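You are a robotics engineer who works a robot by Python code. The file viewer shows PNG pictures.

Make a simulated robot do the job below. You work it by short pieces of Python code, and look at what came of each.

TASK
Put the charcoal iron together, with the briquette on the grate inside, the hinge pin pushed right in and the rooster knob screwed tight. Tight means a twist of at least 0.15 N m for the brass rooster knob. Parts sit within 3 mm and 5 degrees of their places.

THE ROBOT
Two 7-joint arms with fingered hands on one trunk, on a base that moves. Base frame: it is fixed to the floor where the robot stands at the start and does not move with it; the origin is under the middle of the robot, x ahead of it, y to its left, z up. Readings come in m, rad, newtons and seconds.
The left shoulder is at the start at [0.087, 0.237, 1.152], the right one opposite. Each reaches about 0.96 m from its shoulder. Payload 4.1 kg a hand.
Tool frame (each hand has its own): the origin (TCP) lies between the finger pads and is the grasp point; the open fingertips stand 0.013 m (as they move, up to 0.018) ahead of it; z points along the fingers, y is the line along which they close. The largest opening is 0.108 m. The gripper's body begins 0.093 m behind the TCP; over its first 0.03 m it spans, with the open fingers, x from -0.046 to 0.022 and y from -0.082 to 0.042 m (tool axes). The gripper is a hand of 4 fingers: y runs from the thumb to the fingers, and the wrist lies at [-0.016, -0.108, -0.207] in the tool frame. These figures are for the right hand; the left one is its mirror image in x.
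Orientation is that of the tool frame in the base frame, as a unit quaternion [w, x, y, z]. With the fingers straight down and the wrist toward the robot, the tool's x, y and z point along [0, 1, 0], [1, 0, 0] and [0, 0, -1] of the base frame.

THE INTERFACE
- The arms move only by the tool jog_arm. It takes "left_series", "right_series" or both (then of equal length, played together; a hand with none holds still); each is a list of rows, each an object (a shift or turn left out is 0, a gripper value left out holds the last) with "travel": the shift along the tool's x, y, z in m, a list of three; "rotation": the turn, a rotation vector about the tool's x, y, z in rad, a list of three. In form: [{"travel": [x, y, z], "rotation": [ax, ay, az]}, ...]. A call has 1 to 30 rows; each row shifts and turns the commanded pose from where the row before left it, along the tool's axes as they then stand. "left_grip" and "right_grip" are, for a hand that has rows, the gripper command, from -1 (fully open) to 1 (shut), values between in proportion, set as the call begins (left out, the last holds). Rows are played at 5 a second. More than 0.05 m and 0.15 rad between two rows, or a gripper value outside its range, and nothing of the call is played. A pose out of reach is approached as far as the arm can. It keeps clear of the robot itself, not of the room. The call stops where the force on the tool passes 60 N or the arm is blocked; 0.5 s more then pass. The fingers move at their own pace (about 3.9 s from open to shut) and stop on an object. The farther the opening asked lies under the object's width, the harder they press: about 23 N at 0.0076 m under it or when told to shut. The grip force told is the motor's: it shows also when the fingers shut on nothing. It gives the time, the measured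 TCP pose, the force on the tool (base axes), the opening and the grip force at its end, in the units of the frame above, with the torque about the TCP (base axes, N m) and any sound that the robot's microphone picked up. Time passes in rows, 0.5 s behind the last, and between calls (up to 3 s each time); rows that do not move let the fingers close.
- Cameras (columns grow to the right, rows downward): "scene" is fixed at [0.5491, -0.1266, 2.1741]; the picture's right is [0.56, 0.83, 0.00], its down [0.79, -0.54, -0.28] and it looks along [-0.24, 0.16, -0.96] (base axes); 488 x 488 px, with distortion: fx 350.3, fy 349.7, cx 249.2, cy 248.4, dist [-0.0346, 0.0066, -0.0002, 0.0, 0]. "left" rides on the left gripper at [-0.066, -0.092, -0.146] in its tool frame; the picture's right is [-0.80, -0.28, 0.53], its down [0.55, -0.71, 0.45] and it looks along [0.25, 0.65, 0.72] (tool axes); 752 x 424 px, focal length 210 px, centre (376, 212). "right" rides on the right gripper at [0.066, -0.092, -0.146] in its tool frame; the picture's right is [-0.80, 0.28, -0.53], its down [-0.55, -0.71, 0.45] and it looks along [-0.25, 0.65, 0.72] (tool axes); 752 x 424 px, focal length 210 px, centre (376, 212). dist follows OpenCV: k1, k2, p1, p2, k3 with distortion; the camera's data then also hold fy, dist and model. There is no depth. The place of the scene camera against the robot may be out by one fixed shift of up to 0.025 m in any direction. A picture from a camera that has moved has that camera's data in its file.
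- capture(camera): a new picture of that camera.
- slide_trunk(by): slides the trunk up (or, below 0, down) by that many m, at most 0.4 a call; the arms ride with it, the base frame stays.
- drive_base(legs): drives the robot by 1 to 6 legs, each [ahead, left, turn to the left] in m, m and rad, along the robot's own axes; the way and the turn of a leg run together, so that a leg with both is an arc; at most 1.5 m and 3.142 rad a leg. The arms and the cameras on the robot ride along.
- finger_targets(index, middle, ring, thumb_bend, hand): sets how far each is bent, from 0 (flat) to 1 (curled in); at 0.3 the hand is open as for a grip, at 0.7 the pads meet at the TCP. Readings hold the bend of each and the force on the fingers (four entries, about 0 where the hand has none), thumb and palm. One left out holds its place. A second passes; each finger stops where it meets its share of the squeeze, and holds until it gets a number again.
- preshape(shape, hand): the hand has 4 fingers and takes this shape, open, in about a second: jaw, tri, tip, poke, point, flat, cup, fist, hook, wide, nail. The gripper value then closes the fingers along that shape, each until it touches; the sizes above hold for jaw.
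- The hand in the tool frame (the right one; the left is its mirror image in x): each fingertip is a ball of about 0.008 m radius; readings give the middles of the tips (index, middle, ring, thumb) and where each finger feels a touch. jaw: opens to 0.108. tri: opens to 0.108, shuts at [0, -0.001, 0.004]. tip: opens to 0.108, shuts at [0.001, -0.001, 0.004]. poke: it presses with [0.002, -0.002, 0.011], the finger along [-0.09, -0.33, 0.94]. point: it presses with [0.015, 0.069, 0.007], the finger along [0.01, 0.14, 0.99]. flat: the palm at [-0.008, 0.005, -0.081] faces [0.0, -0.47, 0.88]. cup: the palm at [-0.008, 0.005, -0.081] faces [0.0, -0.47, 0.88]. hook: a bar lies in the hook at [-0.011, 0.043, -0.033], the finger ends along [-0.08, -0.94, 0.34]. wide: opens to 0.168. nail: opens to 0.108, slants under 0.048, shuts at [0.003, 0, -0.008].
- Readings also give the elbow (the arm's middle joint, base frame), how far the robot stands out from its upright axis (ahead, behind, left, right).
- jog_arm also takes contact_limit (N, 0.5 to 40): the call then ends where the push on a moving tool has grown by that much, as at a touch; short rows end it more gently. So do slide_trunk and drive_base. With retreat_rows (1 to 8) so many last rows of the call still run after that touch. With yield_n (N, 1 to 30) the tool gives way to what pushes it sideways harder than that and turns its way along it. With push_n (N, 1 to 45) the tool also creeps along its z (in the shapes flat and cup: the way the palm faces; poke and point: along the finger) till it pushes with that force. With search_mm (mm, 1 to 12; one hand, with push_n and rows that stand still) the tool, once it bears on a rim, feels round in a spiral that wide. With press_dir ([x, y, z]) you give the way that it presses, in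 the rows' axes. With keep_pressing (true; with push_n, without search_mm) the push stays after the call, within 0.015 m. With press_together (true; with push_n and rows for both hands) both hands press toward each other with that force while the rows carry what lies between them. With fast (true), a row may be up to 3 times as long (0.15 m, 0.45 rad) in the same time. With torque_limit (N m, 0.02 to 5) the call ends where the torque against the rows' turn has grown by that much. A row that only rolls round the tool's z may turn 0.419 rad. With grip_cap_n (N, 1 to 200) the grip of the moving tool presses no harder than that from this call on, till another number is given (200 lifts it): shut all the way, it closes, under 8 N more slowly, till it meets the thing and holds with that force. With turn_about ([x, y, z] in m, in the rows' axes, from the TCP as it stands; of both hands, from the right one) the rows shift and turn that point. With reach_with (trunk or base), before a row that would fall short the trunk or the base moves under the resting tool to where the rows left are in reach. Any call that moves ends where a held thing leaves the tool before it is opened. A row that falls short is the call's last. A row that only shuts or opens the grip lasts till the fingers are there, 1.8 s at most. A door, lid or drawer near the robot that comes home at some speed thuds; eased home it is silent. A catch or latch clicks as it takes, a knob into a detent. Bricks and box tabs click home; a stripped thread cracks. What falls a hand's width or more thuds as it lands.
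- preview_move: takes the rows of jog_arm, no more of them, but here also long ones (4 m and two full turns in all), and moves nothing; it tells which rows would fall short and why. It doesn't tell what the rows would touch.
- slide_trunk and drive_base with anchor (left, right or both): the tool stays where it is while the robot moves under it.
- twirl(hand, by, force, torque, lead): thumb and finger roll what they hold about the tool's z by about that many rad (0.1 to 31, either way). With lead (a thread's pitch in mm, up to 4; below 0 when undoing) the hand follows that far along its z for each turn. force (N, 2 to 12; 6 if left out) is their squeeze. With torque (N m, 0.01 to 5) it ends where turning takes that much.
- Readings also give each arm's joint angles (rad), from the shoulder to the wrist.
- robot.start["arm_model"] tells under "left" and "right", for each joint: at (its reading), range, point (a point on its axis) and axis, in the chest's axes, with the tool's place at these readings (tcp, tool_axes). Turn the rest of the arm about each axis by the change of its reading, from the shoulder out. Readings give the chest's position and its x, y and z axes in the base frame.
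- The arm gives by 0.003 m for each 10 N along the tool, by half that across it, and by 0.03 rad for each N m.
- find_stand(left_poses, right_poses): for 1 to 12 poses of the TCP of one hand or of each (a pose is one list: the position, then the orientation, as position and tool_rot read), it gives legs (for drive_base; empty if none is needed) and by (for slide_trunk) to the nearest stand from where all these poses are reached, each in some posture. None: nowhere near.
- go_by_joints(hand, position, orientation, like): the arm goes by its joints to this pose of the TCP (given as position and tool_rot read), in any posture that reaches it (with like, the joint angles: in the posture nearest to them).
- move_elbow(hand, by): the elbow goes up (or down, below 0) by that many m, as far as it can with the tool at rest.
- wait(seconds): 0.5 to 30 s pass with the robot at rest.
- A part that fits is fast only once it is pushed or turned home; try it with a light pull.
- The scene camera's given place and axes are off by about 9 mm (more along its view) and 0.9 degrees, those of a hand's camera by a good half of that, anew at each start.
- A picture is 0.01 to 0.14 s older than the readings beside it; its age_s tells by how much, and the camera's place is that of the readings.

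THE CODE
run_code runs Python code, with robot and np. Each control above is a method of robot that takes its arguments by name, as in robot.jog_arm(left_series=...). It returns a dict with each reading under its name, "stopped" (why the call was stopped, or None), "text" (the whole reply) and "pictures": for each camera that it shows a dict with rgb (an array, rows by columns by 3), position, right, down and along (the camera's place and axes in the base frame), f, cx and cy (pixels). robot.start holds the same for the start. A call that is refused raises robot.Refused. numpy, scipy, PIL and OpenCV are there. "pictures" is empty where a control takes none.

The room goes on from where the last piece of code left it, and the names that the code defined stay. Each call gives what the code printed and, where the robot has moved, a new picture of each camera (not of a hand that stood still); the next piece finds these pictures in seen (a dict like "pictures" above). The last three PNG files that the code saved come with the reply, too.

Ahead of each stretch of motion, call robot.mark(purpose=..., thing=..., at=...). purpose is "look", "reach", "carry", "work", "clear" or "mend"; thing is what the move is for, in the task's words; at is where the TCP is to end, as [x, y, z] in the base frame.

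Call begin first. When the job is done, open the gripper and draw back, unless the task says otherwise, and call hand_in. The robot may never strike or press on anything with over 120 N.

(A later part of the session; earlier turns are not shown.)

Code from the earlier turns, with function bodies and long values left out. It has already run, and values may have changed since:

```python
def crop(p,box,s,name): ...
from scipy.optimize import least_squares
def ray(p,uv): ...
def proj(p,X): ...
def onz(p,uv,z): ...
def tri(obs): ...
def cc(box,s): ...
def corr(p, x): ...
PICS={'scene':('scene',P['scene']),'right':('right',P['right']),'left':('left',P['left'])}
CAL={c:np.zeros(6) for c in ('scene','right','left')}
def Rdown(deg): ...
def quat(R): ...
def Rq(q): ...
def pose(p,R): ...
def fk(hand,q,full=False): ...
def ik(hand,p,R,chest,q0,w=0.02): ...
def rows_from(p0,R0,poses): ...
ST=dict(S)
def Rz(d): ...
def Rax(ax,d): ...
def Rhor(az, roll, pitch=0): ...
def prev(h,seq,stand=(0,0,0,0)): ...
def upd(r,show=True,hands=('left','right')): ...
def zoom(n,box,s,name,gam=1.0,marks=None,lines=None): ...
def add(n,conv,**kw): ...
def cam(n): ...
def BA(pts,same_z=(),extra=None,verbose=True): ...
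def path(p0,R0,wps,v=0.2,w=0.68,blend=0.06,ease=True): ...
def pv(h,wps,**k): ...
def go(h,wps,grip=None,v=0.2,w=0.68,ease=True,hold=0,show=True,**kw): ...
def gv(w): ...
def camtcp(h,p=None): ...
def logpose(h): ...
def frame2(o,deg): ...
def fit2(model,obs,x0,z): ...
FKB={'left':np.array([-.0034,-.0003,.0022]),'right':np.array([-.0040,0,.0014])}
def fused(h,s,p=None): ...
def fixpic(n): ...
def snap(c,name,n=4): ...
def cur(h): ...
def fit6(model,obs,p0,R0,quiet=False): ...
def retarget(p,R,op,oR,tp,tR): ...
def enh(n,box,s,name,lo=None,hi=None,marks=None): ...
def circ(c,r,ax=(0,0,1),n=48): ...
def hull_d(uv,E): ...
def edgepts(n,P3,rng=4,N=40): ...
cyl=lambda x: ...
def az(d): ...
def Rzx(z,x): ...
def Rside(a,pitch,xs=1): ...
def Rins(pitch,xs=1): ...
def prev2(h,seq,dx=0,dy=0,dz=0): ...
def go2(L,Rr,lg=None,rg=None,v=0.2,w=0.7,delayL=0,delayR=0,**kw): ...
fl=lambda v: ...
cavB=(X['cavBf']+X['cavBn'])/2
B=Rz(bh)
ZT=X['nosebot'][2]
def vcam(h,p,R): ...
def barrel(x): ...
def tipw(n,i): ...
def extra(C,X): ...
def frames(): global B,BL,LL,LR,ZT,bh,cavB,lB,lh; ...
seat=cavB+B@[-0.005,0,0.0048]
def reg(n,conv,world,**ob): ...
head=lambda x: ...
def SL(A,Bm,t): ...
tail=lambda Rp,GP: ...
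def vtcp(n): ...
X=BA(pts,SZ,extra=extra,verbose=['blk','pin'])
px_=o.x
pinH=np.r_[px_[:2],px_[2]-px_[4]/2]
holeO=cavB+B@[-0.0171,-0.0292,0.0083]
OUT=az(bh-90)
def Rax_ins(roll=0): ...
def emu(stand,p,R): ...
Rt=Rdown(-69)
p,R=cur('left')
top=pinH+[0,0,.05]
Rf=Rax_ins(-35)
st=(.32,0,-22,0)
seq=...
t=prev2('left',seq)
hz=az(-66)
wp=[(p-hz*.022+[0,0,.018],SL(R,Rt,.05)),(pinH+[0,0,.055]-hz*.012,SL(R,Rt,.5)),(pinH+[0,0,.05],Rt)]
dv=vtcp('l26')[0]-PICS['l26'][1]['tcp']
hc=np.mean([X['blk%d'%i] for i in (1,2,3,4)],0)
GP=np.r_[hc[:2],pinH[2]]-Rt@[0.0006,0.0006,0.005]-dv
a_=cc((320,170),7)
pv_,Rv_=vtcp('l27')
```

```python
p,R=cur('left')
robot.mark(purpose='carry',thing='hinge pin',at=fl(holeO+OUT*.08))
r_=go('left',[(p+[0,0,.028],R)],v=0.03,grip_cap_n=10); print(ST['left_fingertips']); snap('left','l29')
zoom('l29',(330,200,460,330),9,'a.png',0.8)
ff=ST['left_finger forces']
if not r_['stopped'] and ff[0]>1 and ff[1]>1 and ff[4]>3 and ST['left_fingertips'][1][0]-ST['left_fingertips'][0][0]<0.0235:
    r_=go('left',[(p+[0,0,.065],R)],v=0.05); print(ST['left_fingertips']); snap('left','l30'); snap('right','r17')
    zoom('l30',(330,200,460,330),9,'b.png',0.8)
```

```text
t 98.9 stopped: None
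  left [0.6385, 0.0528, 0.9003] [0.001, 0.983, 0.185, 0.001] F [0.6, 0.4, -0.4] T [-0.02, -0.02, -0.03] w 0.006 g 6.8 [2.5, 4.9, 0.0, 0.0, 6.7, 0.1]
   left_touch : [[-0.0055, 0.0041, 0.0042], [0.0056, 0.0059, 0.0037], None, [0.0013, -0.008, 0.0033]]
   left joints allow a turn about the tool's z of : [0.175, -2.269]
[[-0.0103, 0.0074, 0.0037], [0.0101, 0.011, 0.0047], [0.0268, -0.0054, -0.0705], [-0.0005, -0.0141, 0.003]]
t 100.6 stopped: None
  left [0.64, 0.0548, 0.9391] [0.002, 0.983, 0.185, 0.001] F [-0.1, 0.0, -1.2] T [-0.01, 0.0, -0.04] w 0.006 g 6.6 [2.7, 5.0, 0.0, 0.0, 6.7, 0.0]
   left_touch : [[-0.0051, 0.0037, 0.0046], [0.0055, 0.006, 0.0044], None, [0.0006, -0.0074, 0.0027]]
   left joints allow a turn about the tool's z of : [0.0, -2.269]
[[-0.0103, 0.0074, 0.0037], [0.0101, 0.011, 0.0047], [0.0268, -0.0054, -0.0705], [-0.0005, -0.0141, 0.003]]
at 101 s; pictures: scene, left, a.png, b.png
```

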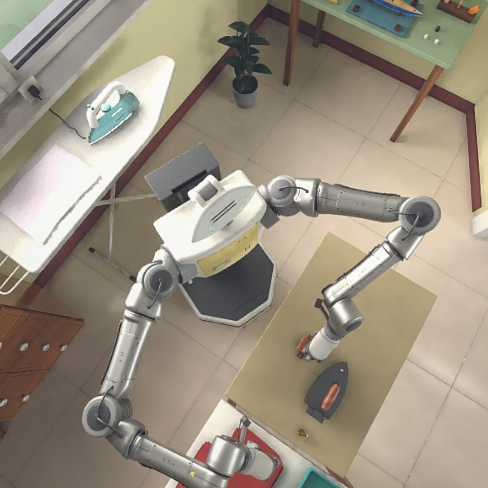

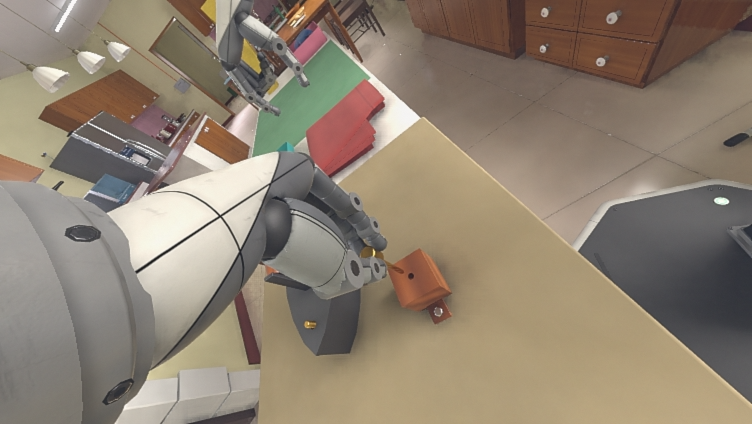

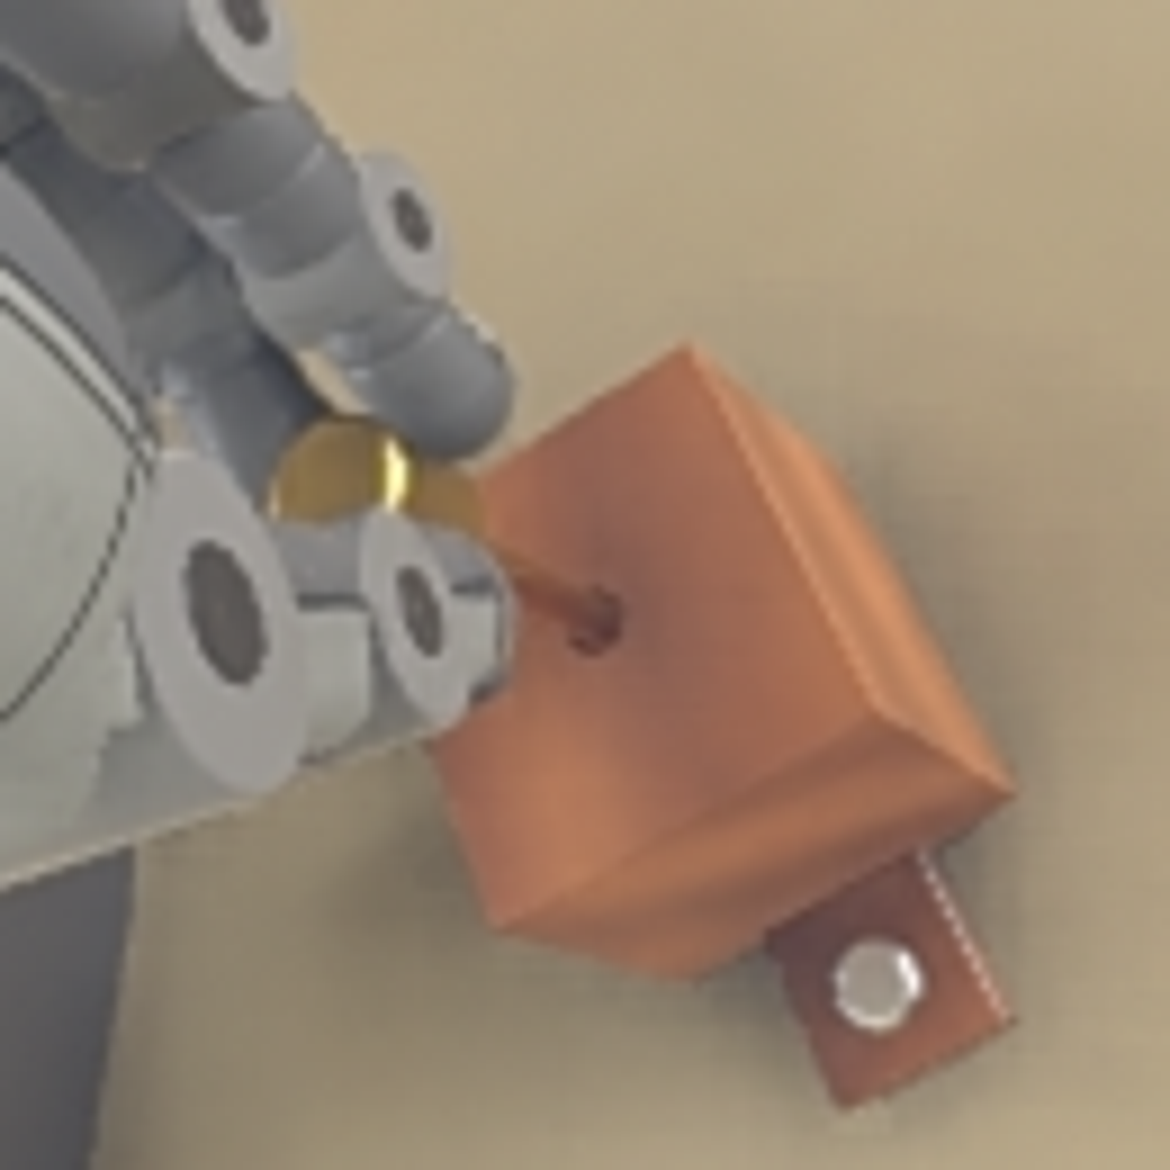

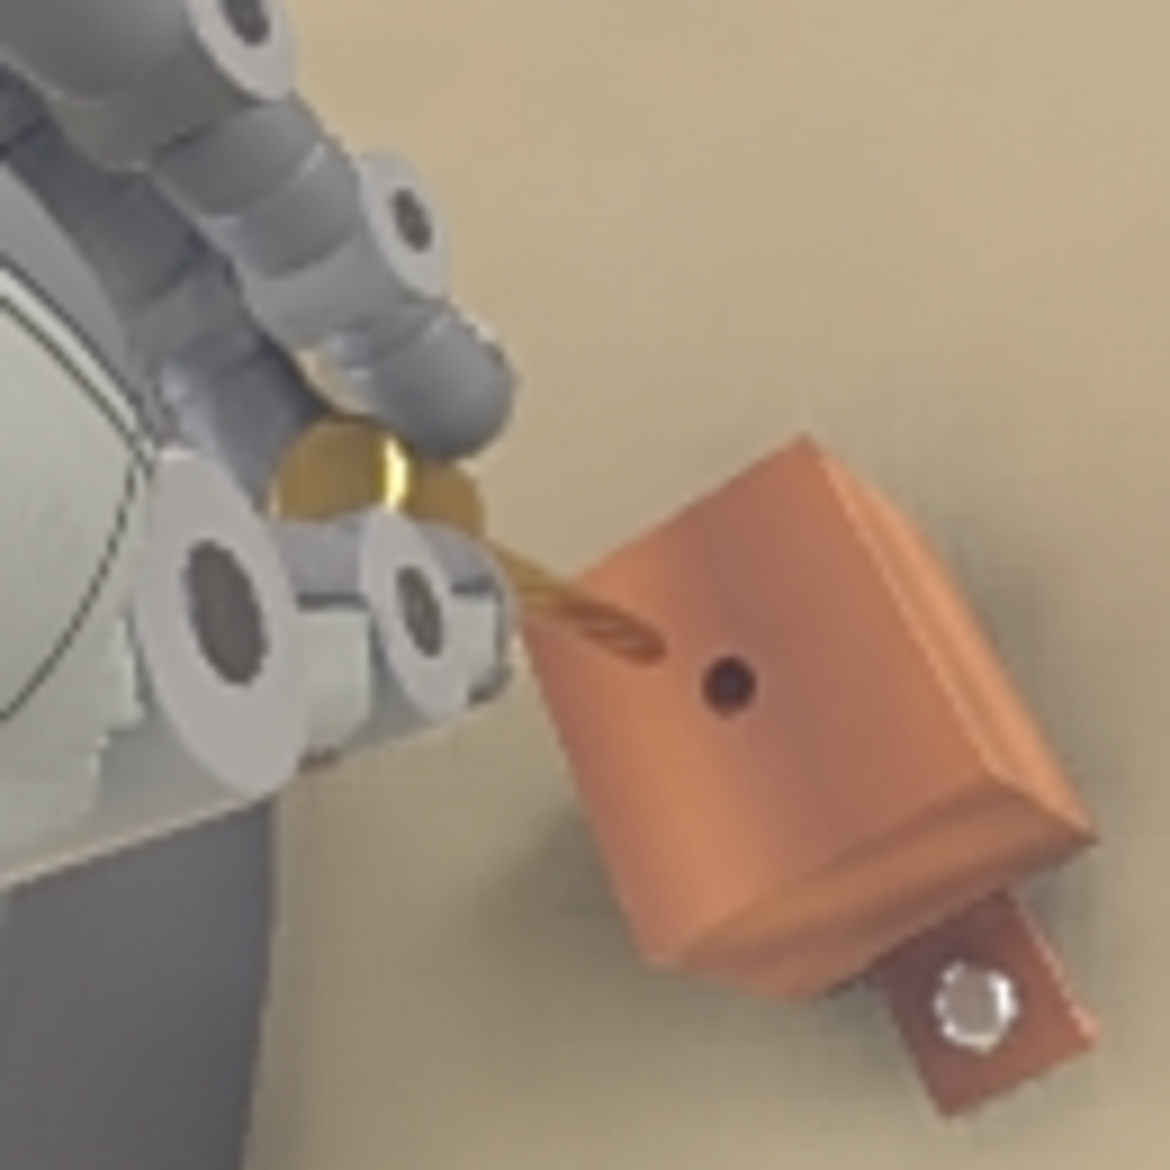

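```python
def toolcam(h):
    n={'left':'l30','right':'r7'}[h]; q=corr(PICS[n][1],CAL[h]); p0,R0=PICS[n][1]['tcp'],PICS[n][1]['R']
    return dict(position=R0.T@(q['position']-p0),right=R0.T@q['right'],down=R0.T@q['down'],along=R0.T@q['along'],f=q['f'],cx=q['cx'],cy=q['cy'])
TC=toolcam('left'); a_=cc((330,200),9)
print('head top',onz(TC,a_(340,490),-0.0036))
for z in (.055,.06,.065,.07): print('tip',onz(TC,a_(644,643),z))
zoom('l21',(510,160,590,230),14,'a.png',0.8); zoom('r8',(295,95,360,165),15,'b.png',0.8); zoom('l1',(615,58,675,105),18,'c.png',0.8)
```

```text
head top [ 0.0009 -0.0015 -0.0036]
tip [-0.002  -0.0035  0.055 ]
tip [-0.0004 -0.0012  0.06  ]
tip [0.0012 0.001  0.065 ]
tip [0.0029 0.0033 0.07  ]
at 101 s; pictures: a.png, b.png, c.png
```

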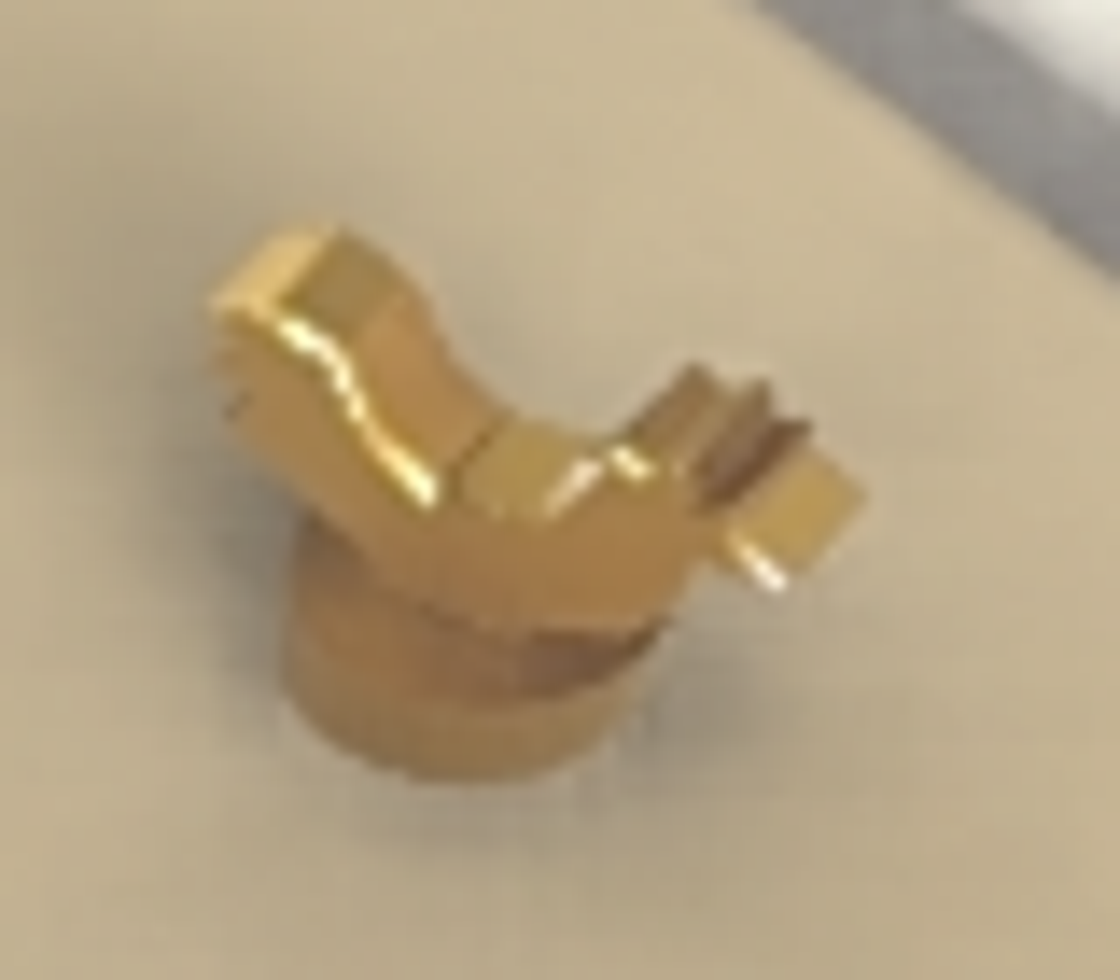

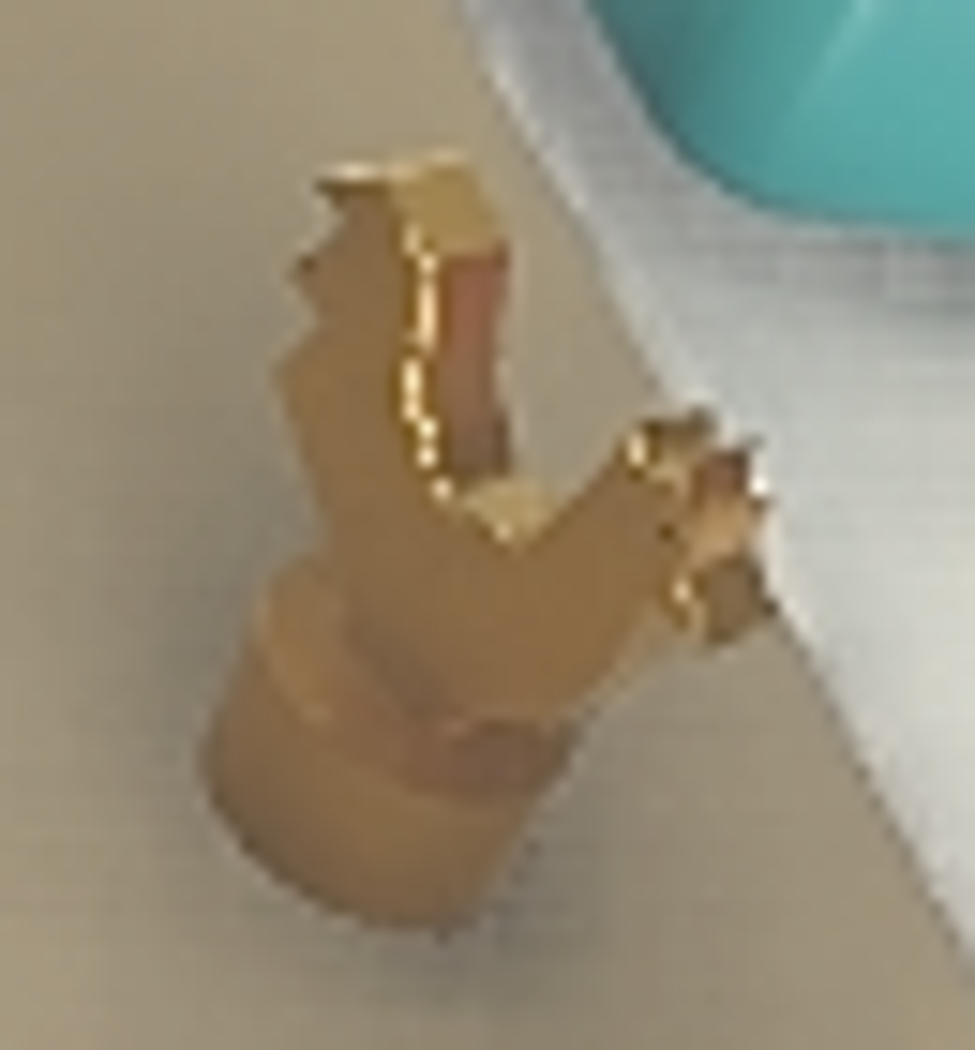

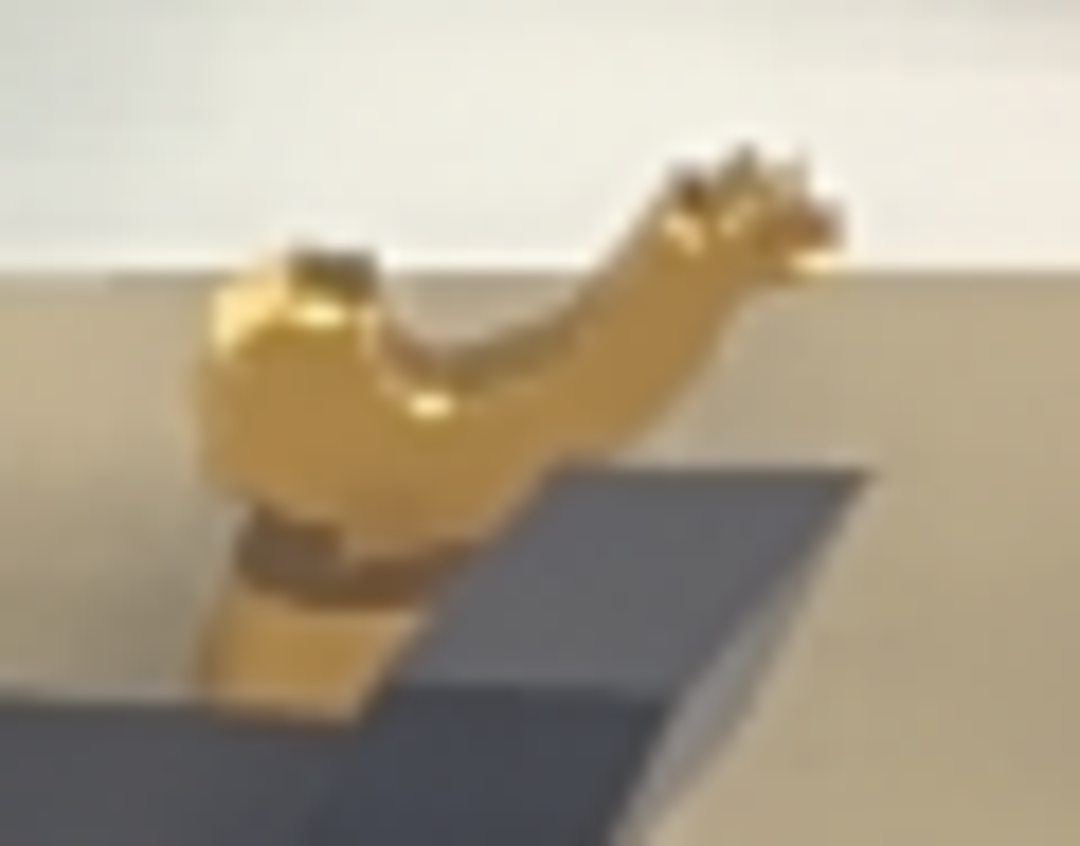

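```python
reg('l21',cc((280,160),6),X,lugF_ob=(1040,143),lugN_ib=(1202,386),lugN_ob=(1271,488),lugN_if=(1049,460),backbotn=(1219,764))
a_=cc((510,160),14); b_=cc((295,95),15); c_=cc((615,58),18); d_=cc((170,85),8)
RO={}
for nm,o in dict(beak=[('l21',a_(828,543)),('r8',b_(742,628)),('l1',c_(835,243))],tailtip=[('l21',a_(245,268)),('r8',b_(350,172))],tailtop=[('l21',a_(305,270)),('r8',b_(425,172)),('l1',c_(290,275))],
     back=[('l21',a_(478,452)),('r8',b_(480,487)),('l1',c_(440,372))],comb=[('l21',a_(735,428)),('r8',b_(725,462)),('l1',c_(745,175))]).items():
    RO[nm],e=tri([(cam(n),u) for n,u in o]); print(nm,RO[nm],e)
EF={'l21':[a_(*u) for u in [(292,570),(283,650),(310,725),(390,772),(480,785),(570,760),(625,705),(660,640)]],
    'r8':[b_(*u) for u in [(262,590),(228,670),(200,765),(240,852),(330,915),(420,932),(480,900),(530,815),(572,740)]],
    'r7':[d_(*u) for u in [(1020,672),(993,740),(1015,785),(1070,806),(1118,795),(1148,740)]],
    'l1':[c_(*u) for u in [(236,535),(215,600),(198,670)]]}
rx=np.array([.845,-.14,.01,.014])
o=least_squares(lambda x:np.concatenate([hull_d(proj(cam(n),cyl(x)),np.array(EF[n])) for n in EF]+[hull_d(proj(cam('r8'),cyl(x)[49:]),np.array([b_(*u) for u in [(258,625),(310,715),(400,775),(490,797)]])),hull_d(proj(cam('l21'),cyl(x)[49:]),np.array([a_(*u) for u in [(430,700),(520,705),(600,680)]]))]),rx,x_scale=.001); rx=o.x; print('foot',rx,o.fun.std())
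rh=np.degrees(np.arctan2(*(RO['beak']-RO['tailtip'])[[1,0]])); print(rh)
for k in RO: print(k,Rz(rh).T@(RO[k]-[rx[0],rx[1],ZT]))
p,R=cur('left'); Rf=Rax_ins(-35); Rrel=Rz(22)@Rf
wp=[([.675,.13,1.02],SL(R,Rrel,.55))]
t=prev2('left',wp+[emu(st,holeO+OUT*.085+[0,0,.06],Rf),emu(st,holeO+OUT*.085,Rf),emu(st,holeO+OUT*.01,Rf)]); print(t)
if t.startswith('every'):
    r_=go('left',wp,v=0.15,w=0.55); print(ST['left_joint angles'],ST['left_elbow'])
    if not r_['stopped']:
        upd(robot.drive_base(legs=[[0.198,0.039,np.radians(-22)]])); print(ST['robot x, y, heading'],ST['left_elbow'])
        snap('left','l31'); snap('right','r18'); logpose('left'); logpose('right')
        zoom('l31',(330,200,460,330),9,'b.png',0.8)
```

```text
reg l21 [-0.0004  0.0005  0.0002 -0.0005 -0.0003 -0.0007] [-0.2  0.   0.   0.1  0.  -0.  -0.1  0.1  0.2 -0.2]
beak [ 0.8556 -0.1453  0.8363] [array([-0.2, -0.1]), array([0.2, 0.2]), array([ 0. , -0.1])]
tailtip [ 0.8824 -0.1213  0.8376] [array([-0.6, -0. ]), array([0.6, 0.2])]
tailtop [ 0.8783 -0.1239  0.8424] [array([-0.1, -0. ]), array([ 0.2, -0. ]), array([0.1, 0.2])]
back [ 0.8699 -0.1322  0.8288] [array([-0.3, -0.1]), array([ 0.5, -0.1]), array([0.1, 0.5])]
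comb [ 0.8608 -0.1414  0.8434] [array([-0.2, -0.2]), array([0.1, 0.1]), array([0.2, 0.2])]
foot [ 0.8681 -0.1331 -0.0105  0.0135] 0.2555639181032635
-138.15465259382287
beak [0.0175 0.0008 0.0355]
tailtip [-0.0185  0.0008  0.0368]
tailtop [-0.0138 -0.      0.0416]
back [-0.0019  0.0005  0.028 ]
comb [0.0109 0.0013 0.0426]
every row is in reach
t 103.4 stopped: None
  left [0.6748, 0.1294, 1.0207] [0.025, 0.829, 0.359, -0.428] F [0.6, 0.5, -0.6] T [-0.01, 0.0, 0.01] w 0.0072 g 7.1 [2.4, 5.3, 0.0, 0.1, 6.6, 0.0]
   left_touch : [[-0.0053, 0.0038, 0.0035], [0.0057, 0.0064, 0.005], None, [0.0007, -0.0076, 0.0033]]
   left joints allow a turn about the tool's z of : [1.571, -2.618]
[1.557, 1.162, -1.436, 1.738, 2.548, -1.033, 0.14] [0.4861, 0.4908, 1.2448]
t 105.8 stopped: None
  left [0.8825, -0.0868, 1.0193] [-0.056, 0.882, 0.195, -0.425] F [0.4, 0.5, -0.2] T [0.0, -0.06, 0.02] w 0.0067 g 7.8 [2.4, 5.4, 0.1, 0.0, 6.7, 0.1]
  right [0.8534, -0.4958, 0.9881] [-0.002, 0.706, 0.708, 0.0] F [0.4, 0.4, -0.1] T [0.02, 0.01, 0.01] w 0.0607 g 0.1 [0.1, 0.0, 0.0, 0.0, 0.1, 0.1]
   left_touch : [[-0.0052, 0.0036, 0.0036], [0.0066, 0.0073, 0.0037], None, [0.0012, -0.0077, 0.0028]]
[0.3208, 0.0029, -0.385] [0.8416, 0.3197, 1.2438]
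   cam in tool [-0.0655 -0.0924 -0.1453] fk-tcp [-0.0027  0.002   0.0032] chest [ 0.3246 -0.0013  1.1439]
   cam in tool [ 0.0668 -0.0913 -0.1458] fk-tcp [-0.004   0.002   0.0041] chest [ 0.3246 -0.0013  1.1439]
at 106 s; pictures: scene, right, left, b.png
```

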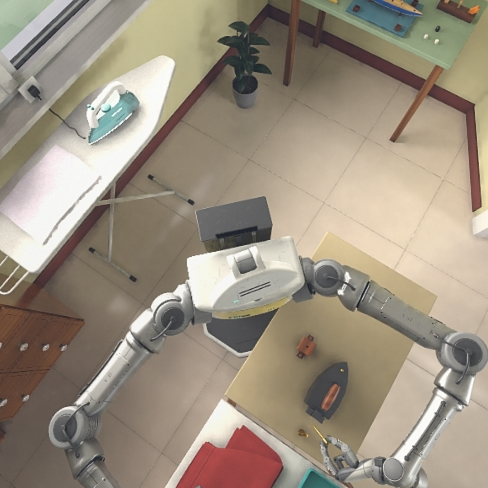

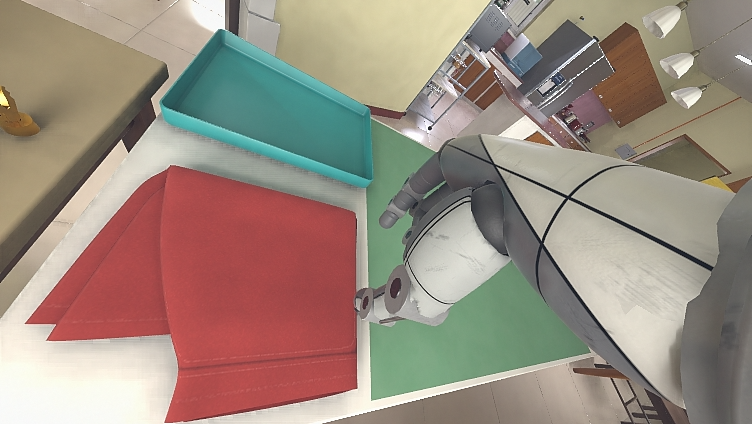

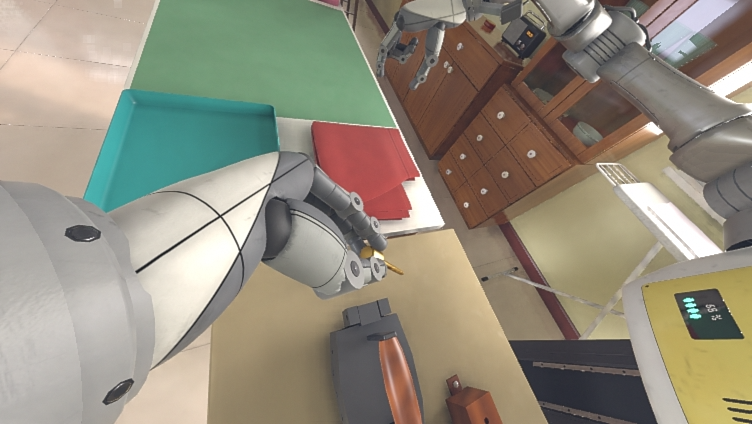

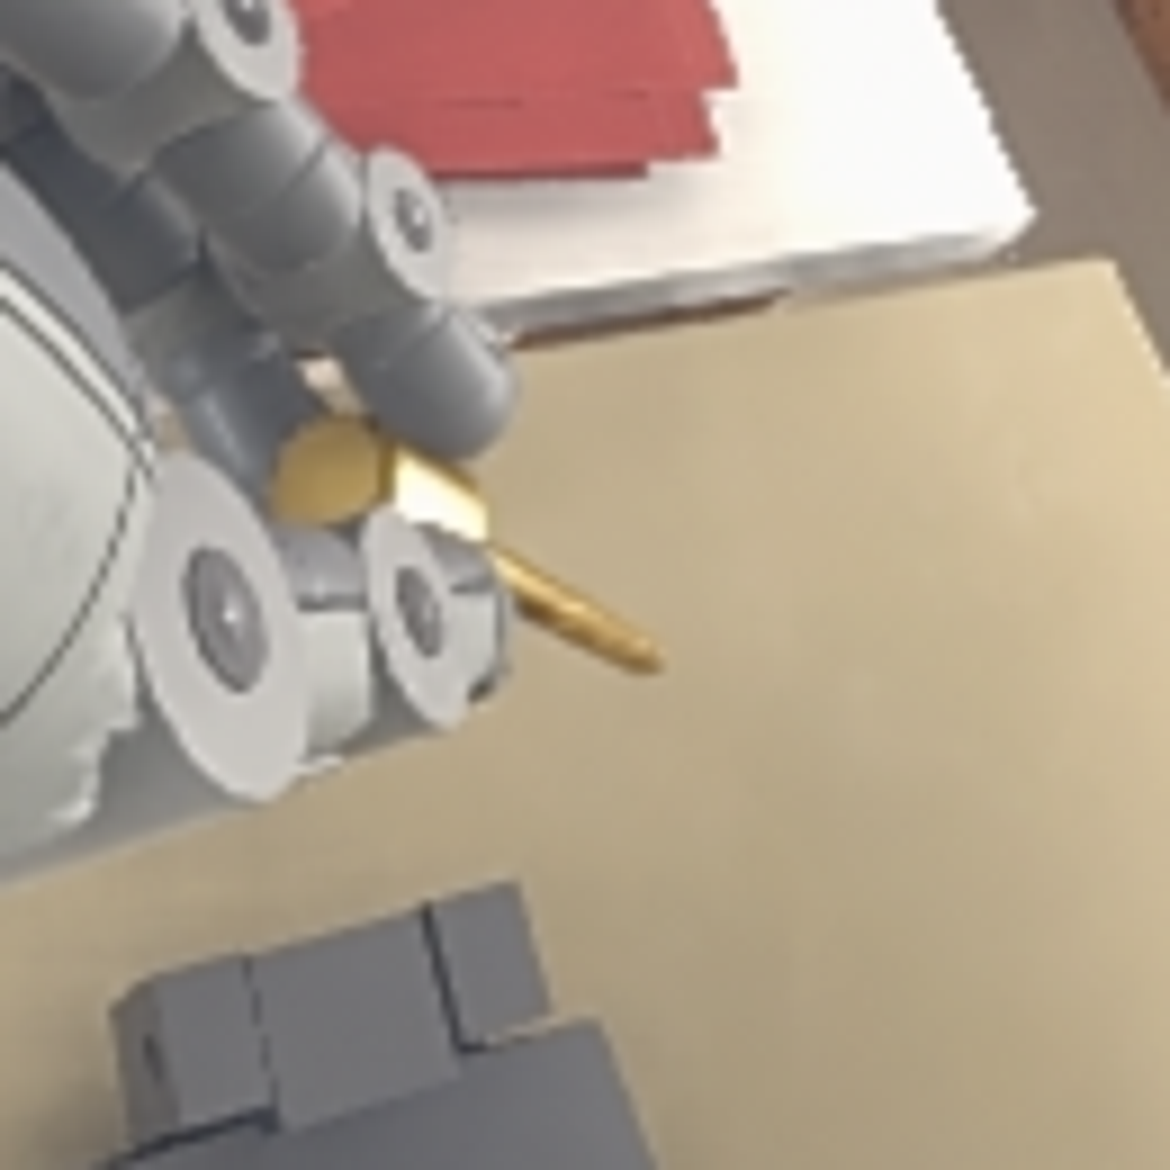

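```python
FKB['left']=np.array([-.0028,.0015,.003]); FKB['right']=np.array([-.0035,.0016,.004])
p,R=cur('left'); P0=holeO+OUT*.080
Lw=[(P0+[0,0,.07]+OUT*.003,SL(R,Rf,.9)),(P0,Rf)]
Rr=Rdown(rh+90); RH=np.array([rx[0],rx[1],.915])
Rw=[(RH+[0,-.10,.035],SL(cur('right')[1],Rr,.8)),(RH,Rr)]
ok=pv('left',Lw+[(holeO+OUT*.01,Rf)]); pv('right',Rw)
q=np.array(ST['left_joint angles']); CA=np.array(ST['chest axes']).T; ch=np.array(ST['chest position'])
for a,b in path(p,R,Lw+[(holeO+OUT*.01,Rf)])[::2]:
    q,e1,e2=ik('left',CA.T@(a-ch),CA.T@b,np.zeros(3),q); J=fk('left',q,True)[2]@CA.T+ch; print(q.round(2),J[3],J[5],J[6])
v=vcam('right',RH,Rr); print(v['position'],proj(v,[holeO,holeO+OUT*.017,holeO+OUT*.07]))
if ok:
    robot.mark(purpose='carry',thing='hinge pin',at=fl(P0))
    go2(Lw,Rw,v=0.12,w=0.45,delayR=7,rg=gv(0.04)); print(ST['left_joint angles'],ST['left_elbow'],ST['right_joint angles'])
    snap('left','l32'); snap('right','r19'); logpose('left'); logpose('right')
    mk=[seat+B@v for v in LL.values()]+[cavB+B@v for v in BL.values()]+[holeO]
    zoom('l32',(340,220,470,350),9,'a.png',0.7,marks=[X[k] for k in X if k[:3] in('lug','bac')]+[holeO])
    zoom('r19',(160,150,400,380),5,'b.png',0.7,marks=[X[k] for k in X if k[:3] in('lug','bac')]+[holeO])
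```

```text
11 rows: every row is in reach
12 rows: every row is in reach
[ 1.53  1.15 -1.43  1.68  2.58 -1.07  0.13] [0.8446 0.3184 1.238 ] [1.0297 0.0422 1.1614] [1.0048 0.0086 1.1257]
[ 1.45  1.15 -1.42  1.51  2.7  -1.21  0.14] [0.847  0.3236 1.2124] [1.0711 0.0841 1.121 ] [1.0429 0.0487 1.0898]
[ 1.33  1.11 -1.42  1.33  2.81 -1.31  0.18] [0.8512 0.3214 1.1747] [1.0982 0.122  1.053 ] [1.0675 0.084  1.0277]
[ 1.16  1.04 -1.33  1.22  2.81 -1.36  0.26] [0.8505 0.318  1.1172] [1.1009 0.1403 0.9716] [1.0695 0.1    0.9513]
[ 1.08  1.01 -1.34  1.29  2.81 -1.26  0.25] [0.845  0.3218 1.0899] [1.0684 0.132  0.9178] [1.037  0.091  0.8988]
[ 1.07  1.05 -1.36  1.46  2.81 -1.13  0.27] [0.8402 0.3358 1.0952] [1.0317 0.118  0.9178] [1.0003 0.077  0.8988]
[ 0.8554 -0.0262  1.0493] [[261.2588 312.0553]
 [245.5728 293.6631]
 [196.7057 236.3651]]
t 112.1 stopped: None
  left [0.9384, -0.0209, 0.8707] [0.087, -0.626, -0.331, 0.701] F [0.5, 0.8, -0.5] T [-0.02, -0.03, -0.01] w 0.0071 g 6.8 [2.9, 5.6, 0.0, 0.0, 6.1, 0.0]
  right [0.8686, -0.1336, 0.9139] [-0.001, 0.934, 0.358, -0.001] F [0.7, 0.6, 0.1] T [-0.01, -0.02, -0.01] w 0.0414 g 0.0 [0.0, 0.0, 0.0, 0.1, 0.0, 0.0]
   left_touch : [[-0.005, 0.0042, 0.0031], [0.0064, 0.0078, 0.005], None, [0.0007, -0.0085, 0.0039]]
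   left joints allow a turn about the tool's z of : [1.222, -1.396]
   right joints allow a turn about the tool's z of : [4.538, -1.571]
[0.885, 0.942, -0.909, 1.223, 2.51, -1.424, 0.426] [0.829, 0.3271, 1.029] [1.649, 0.354, -1.395, 1.616, -2.066, 1.737, -1.122]
   cam in tool [-0.0644 -0.0908 -0.1467] fk-tcp [-0.0016  0.001   0.0025] chest [0.3265 0.0005 1.1444]
   cam in tool [ 0.0647 -0.0931 -0.1461] fk-tcp [-0.0029  0.0013  0.0028] chest [0.3265 0.0005 1.1444]
at 112 s; pictures: scene, right, left, a.png, b.png
```

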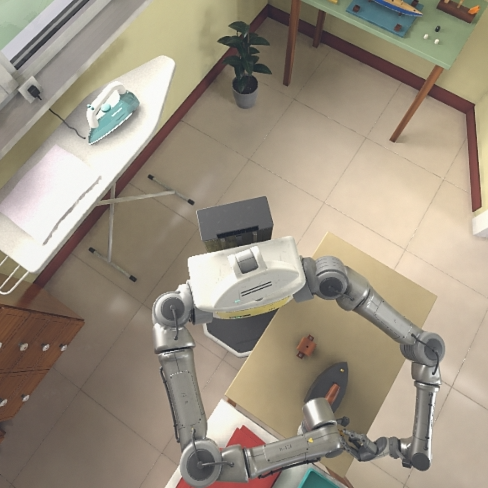

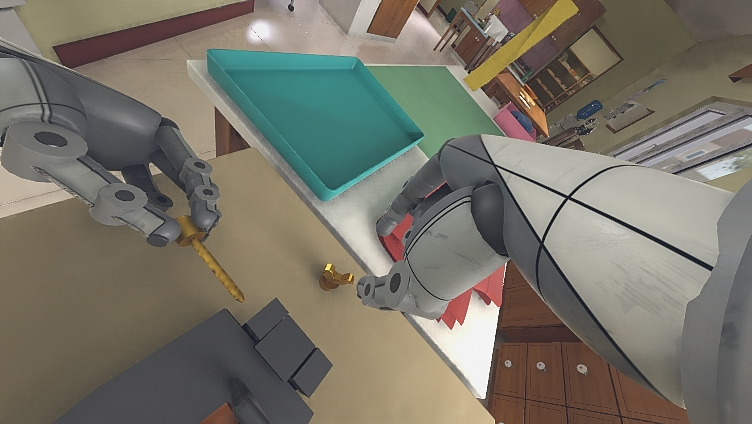

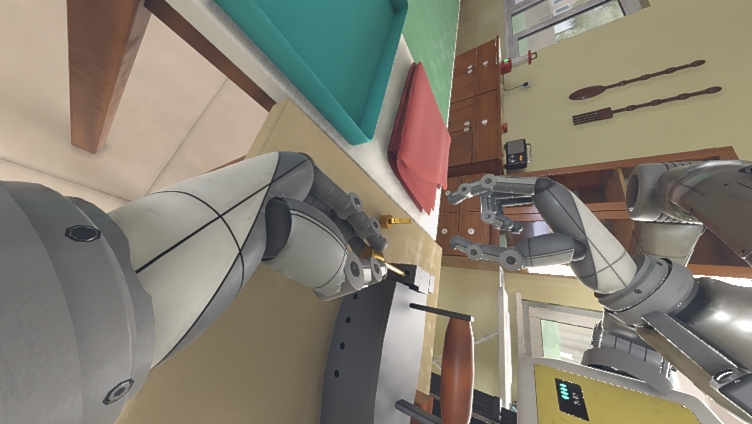

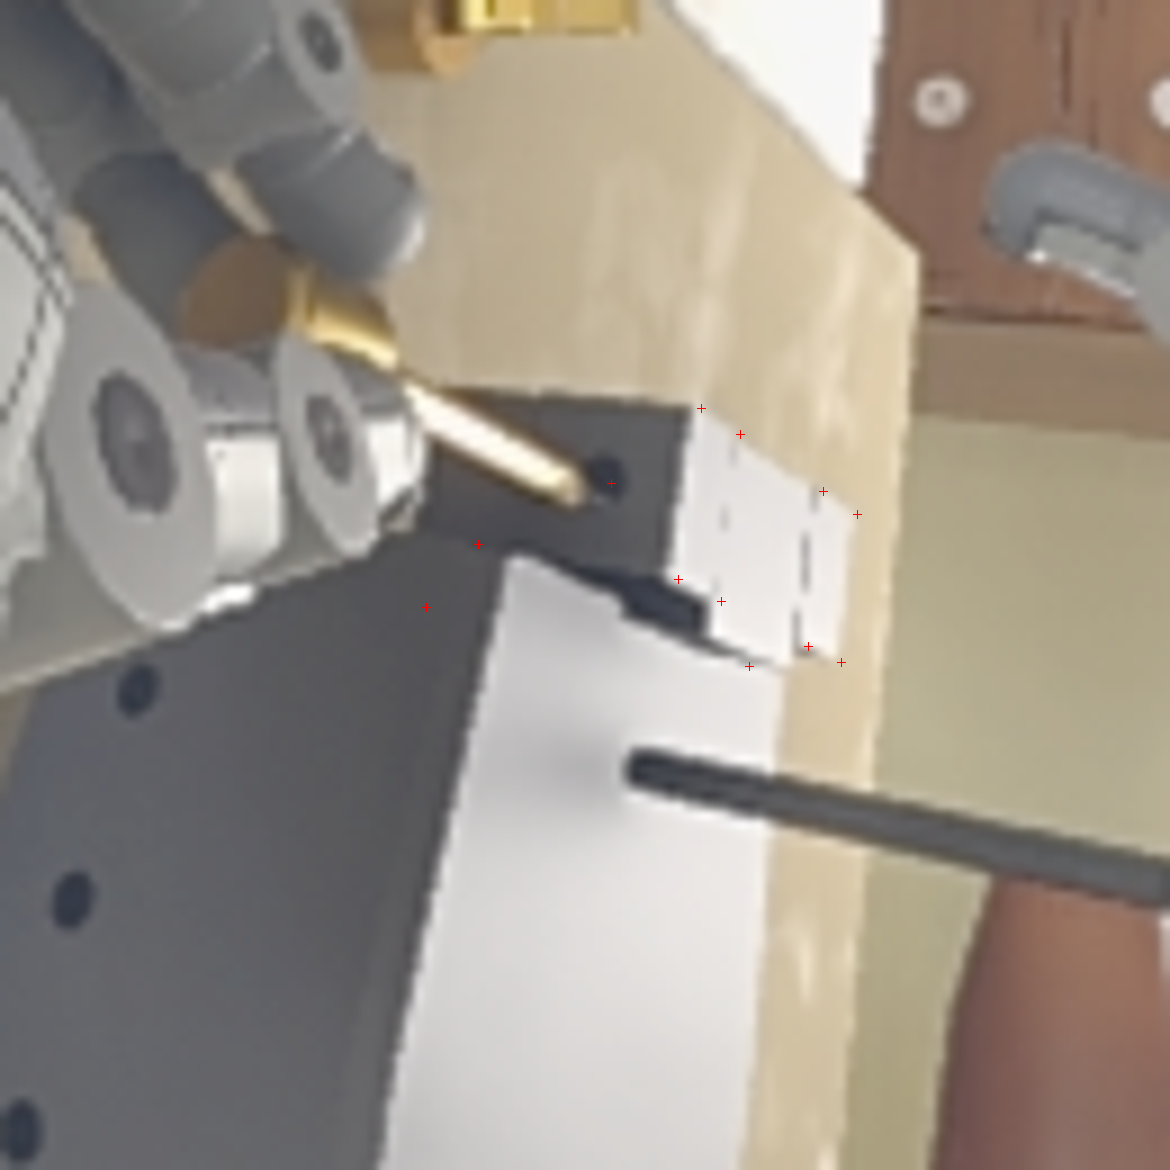

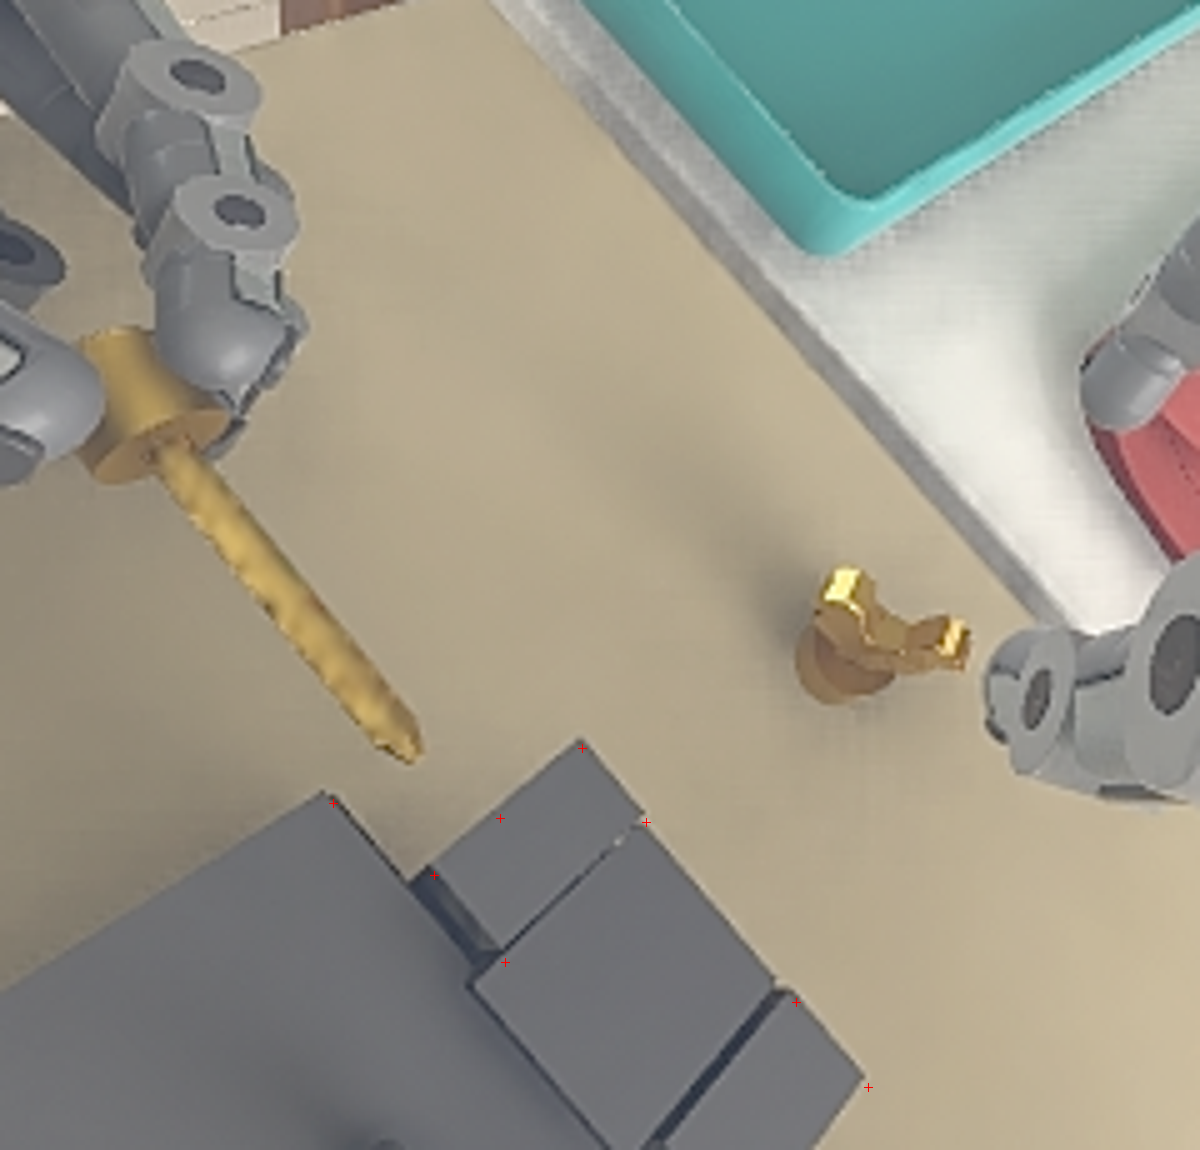

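```python
snap('left','l32',8); snap('right','r19',8)
zoom('l32',(352,238,442,300),15,'a.png',0.65)
zoom('r19',(165,205,295,345),9,'b.png',0.7)
zoom('r19',(215,285,345,424),9,'c.png',0.6)
```

```text
at 112 s; pictures: a.png, b.png, c.png
```

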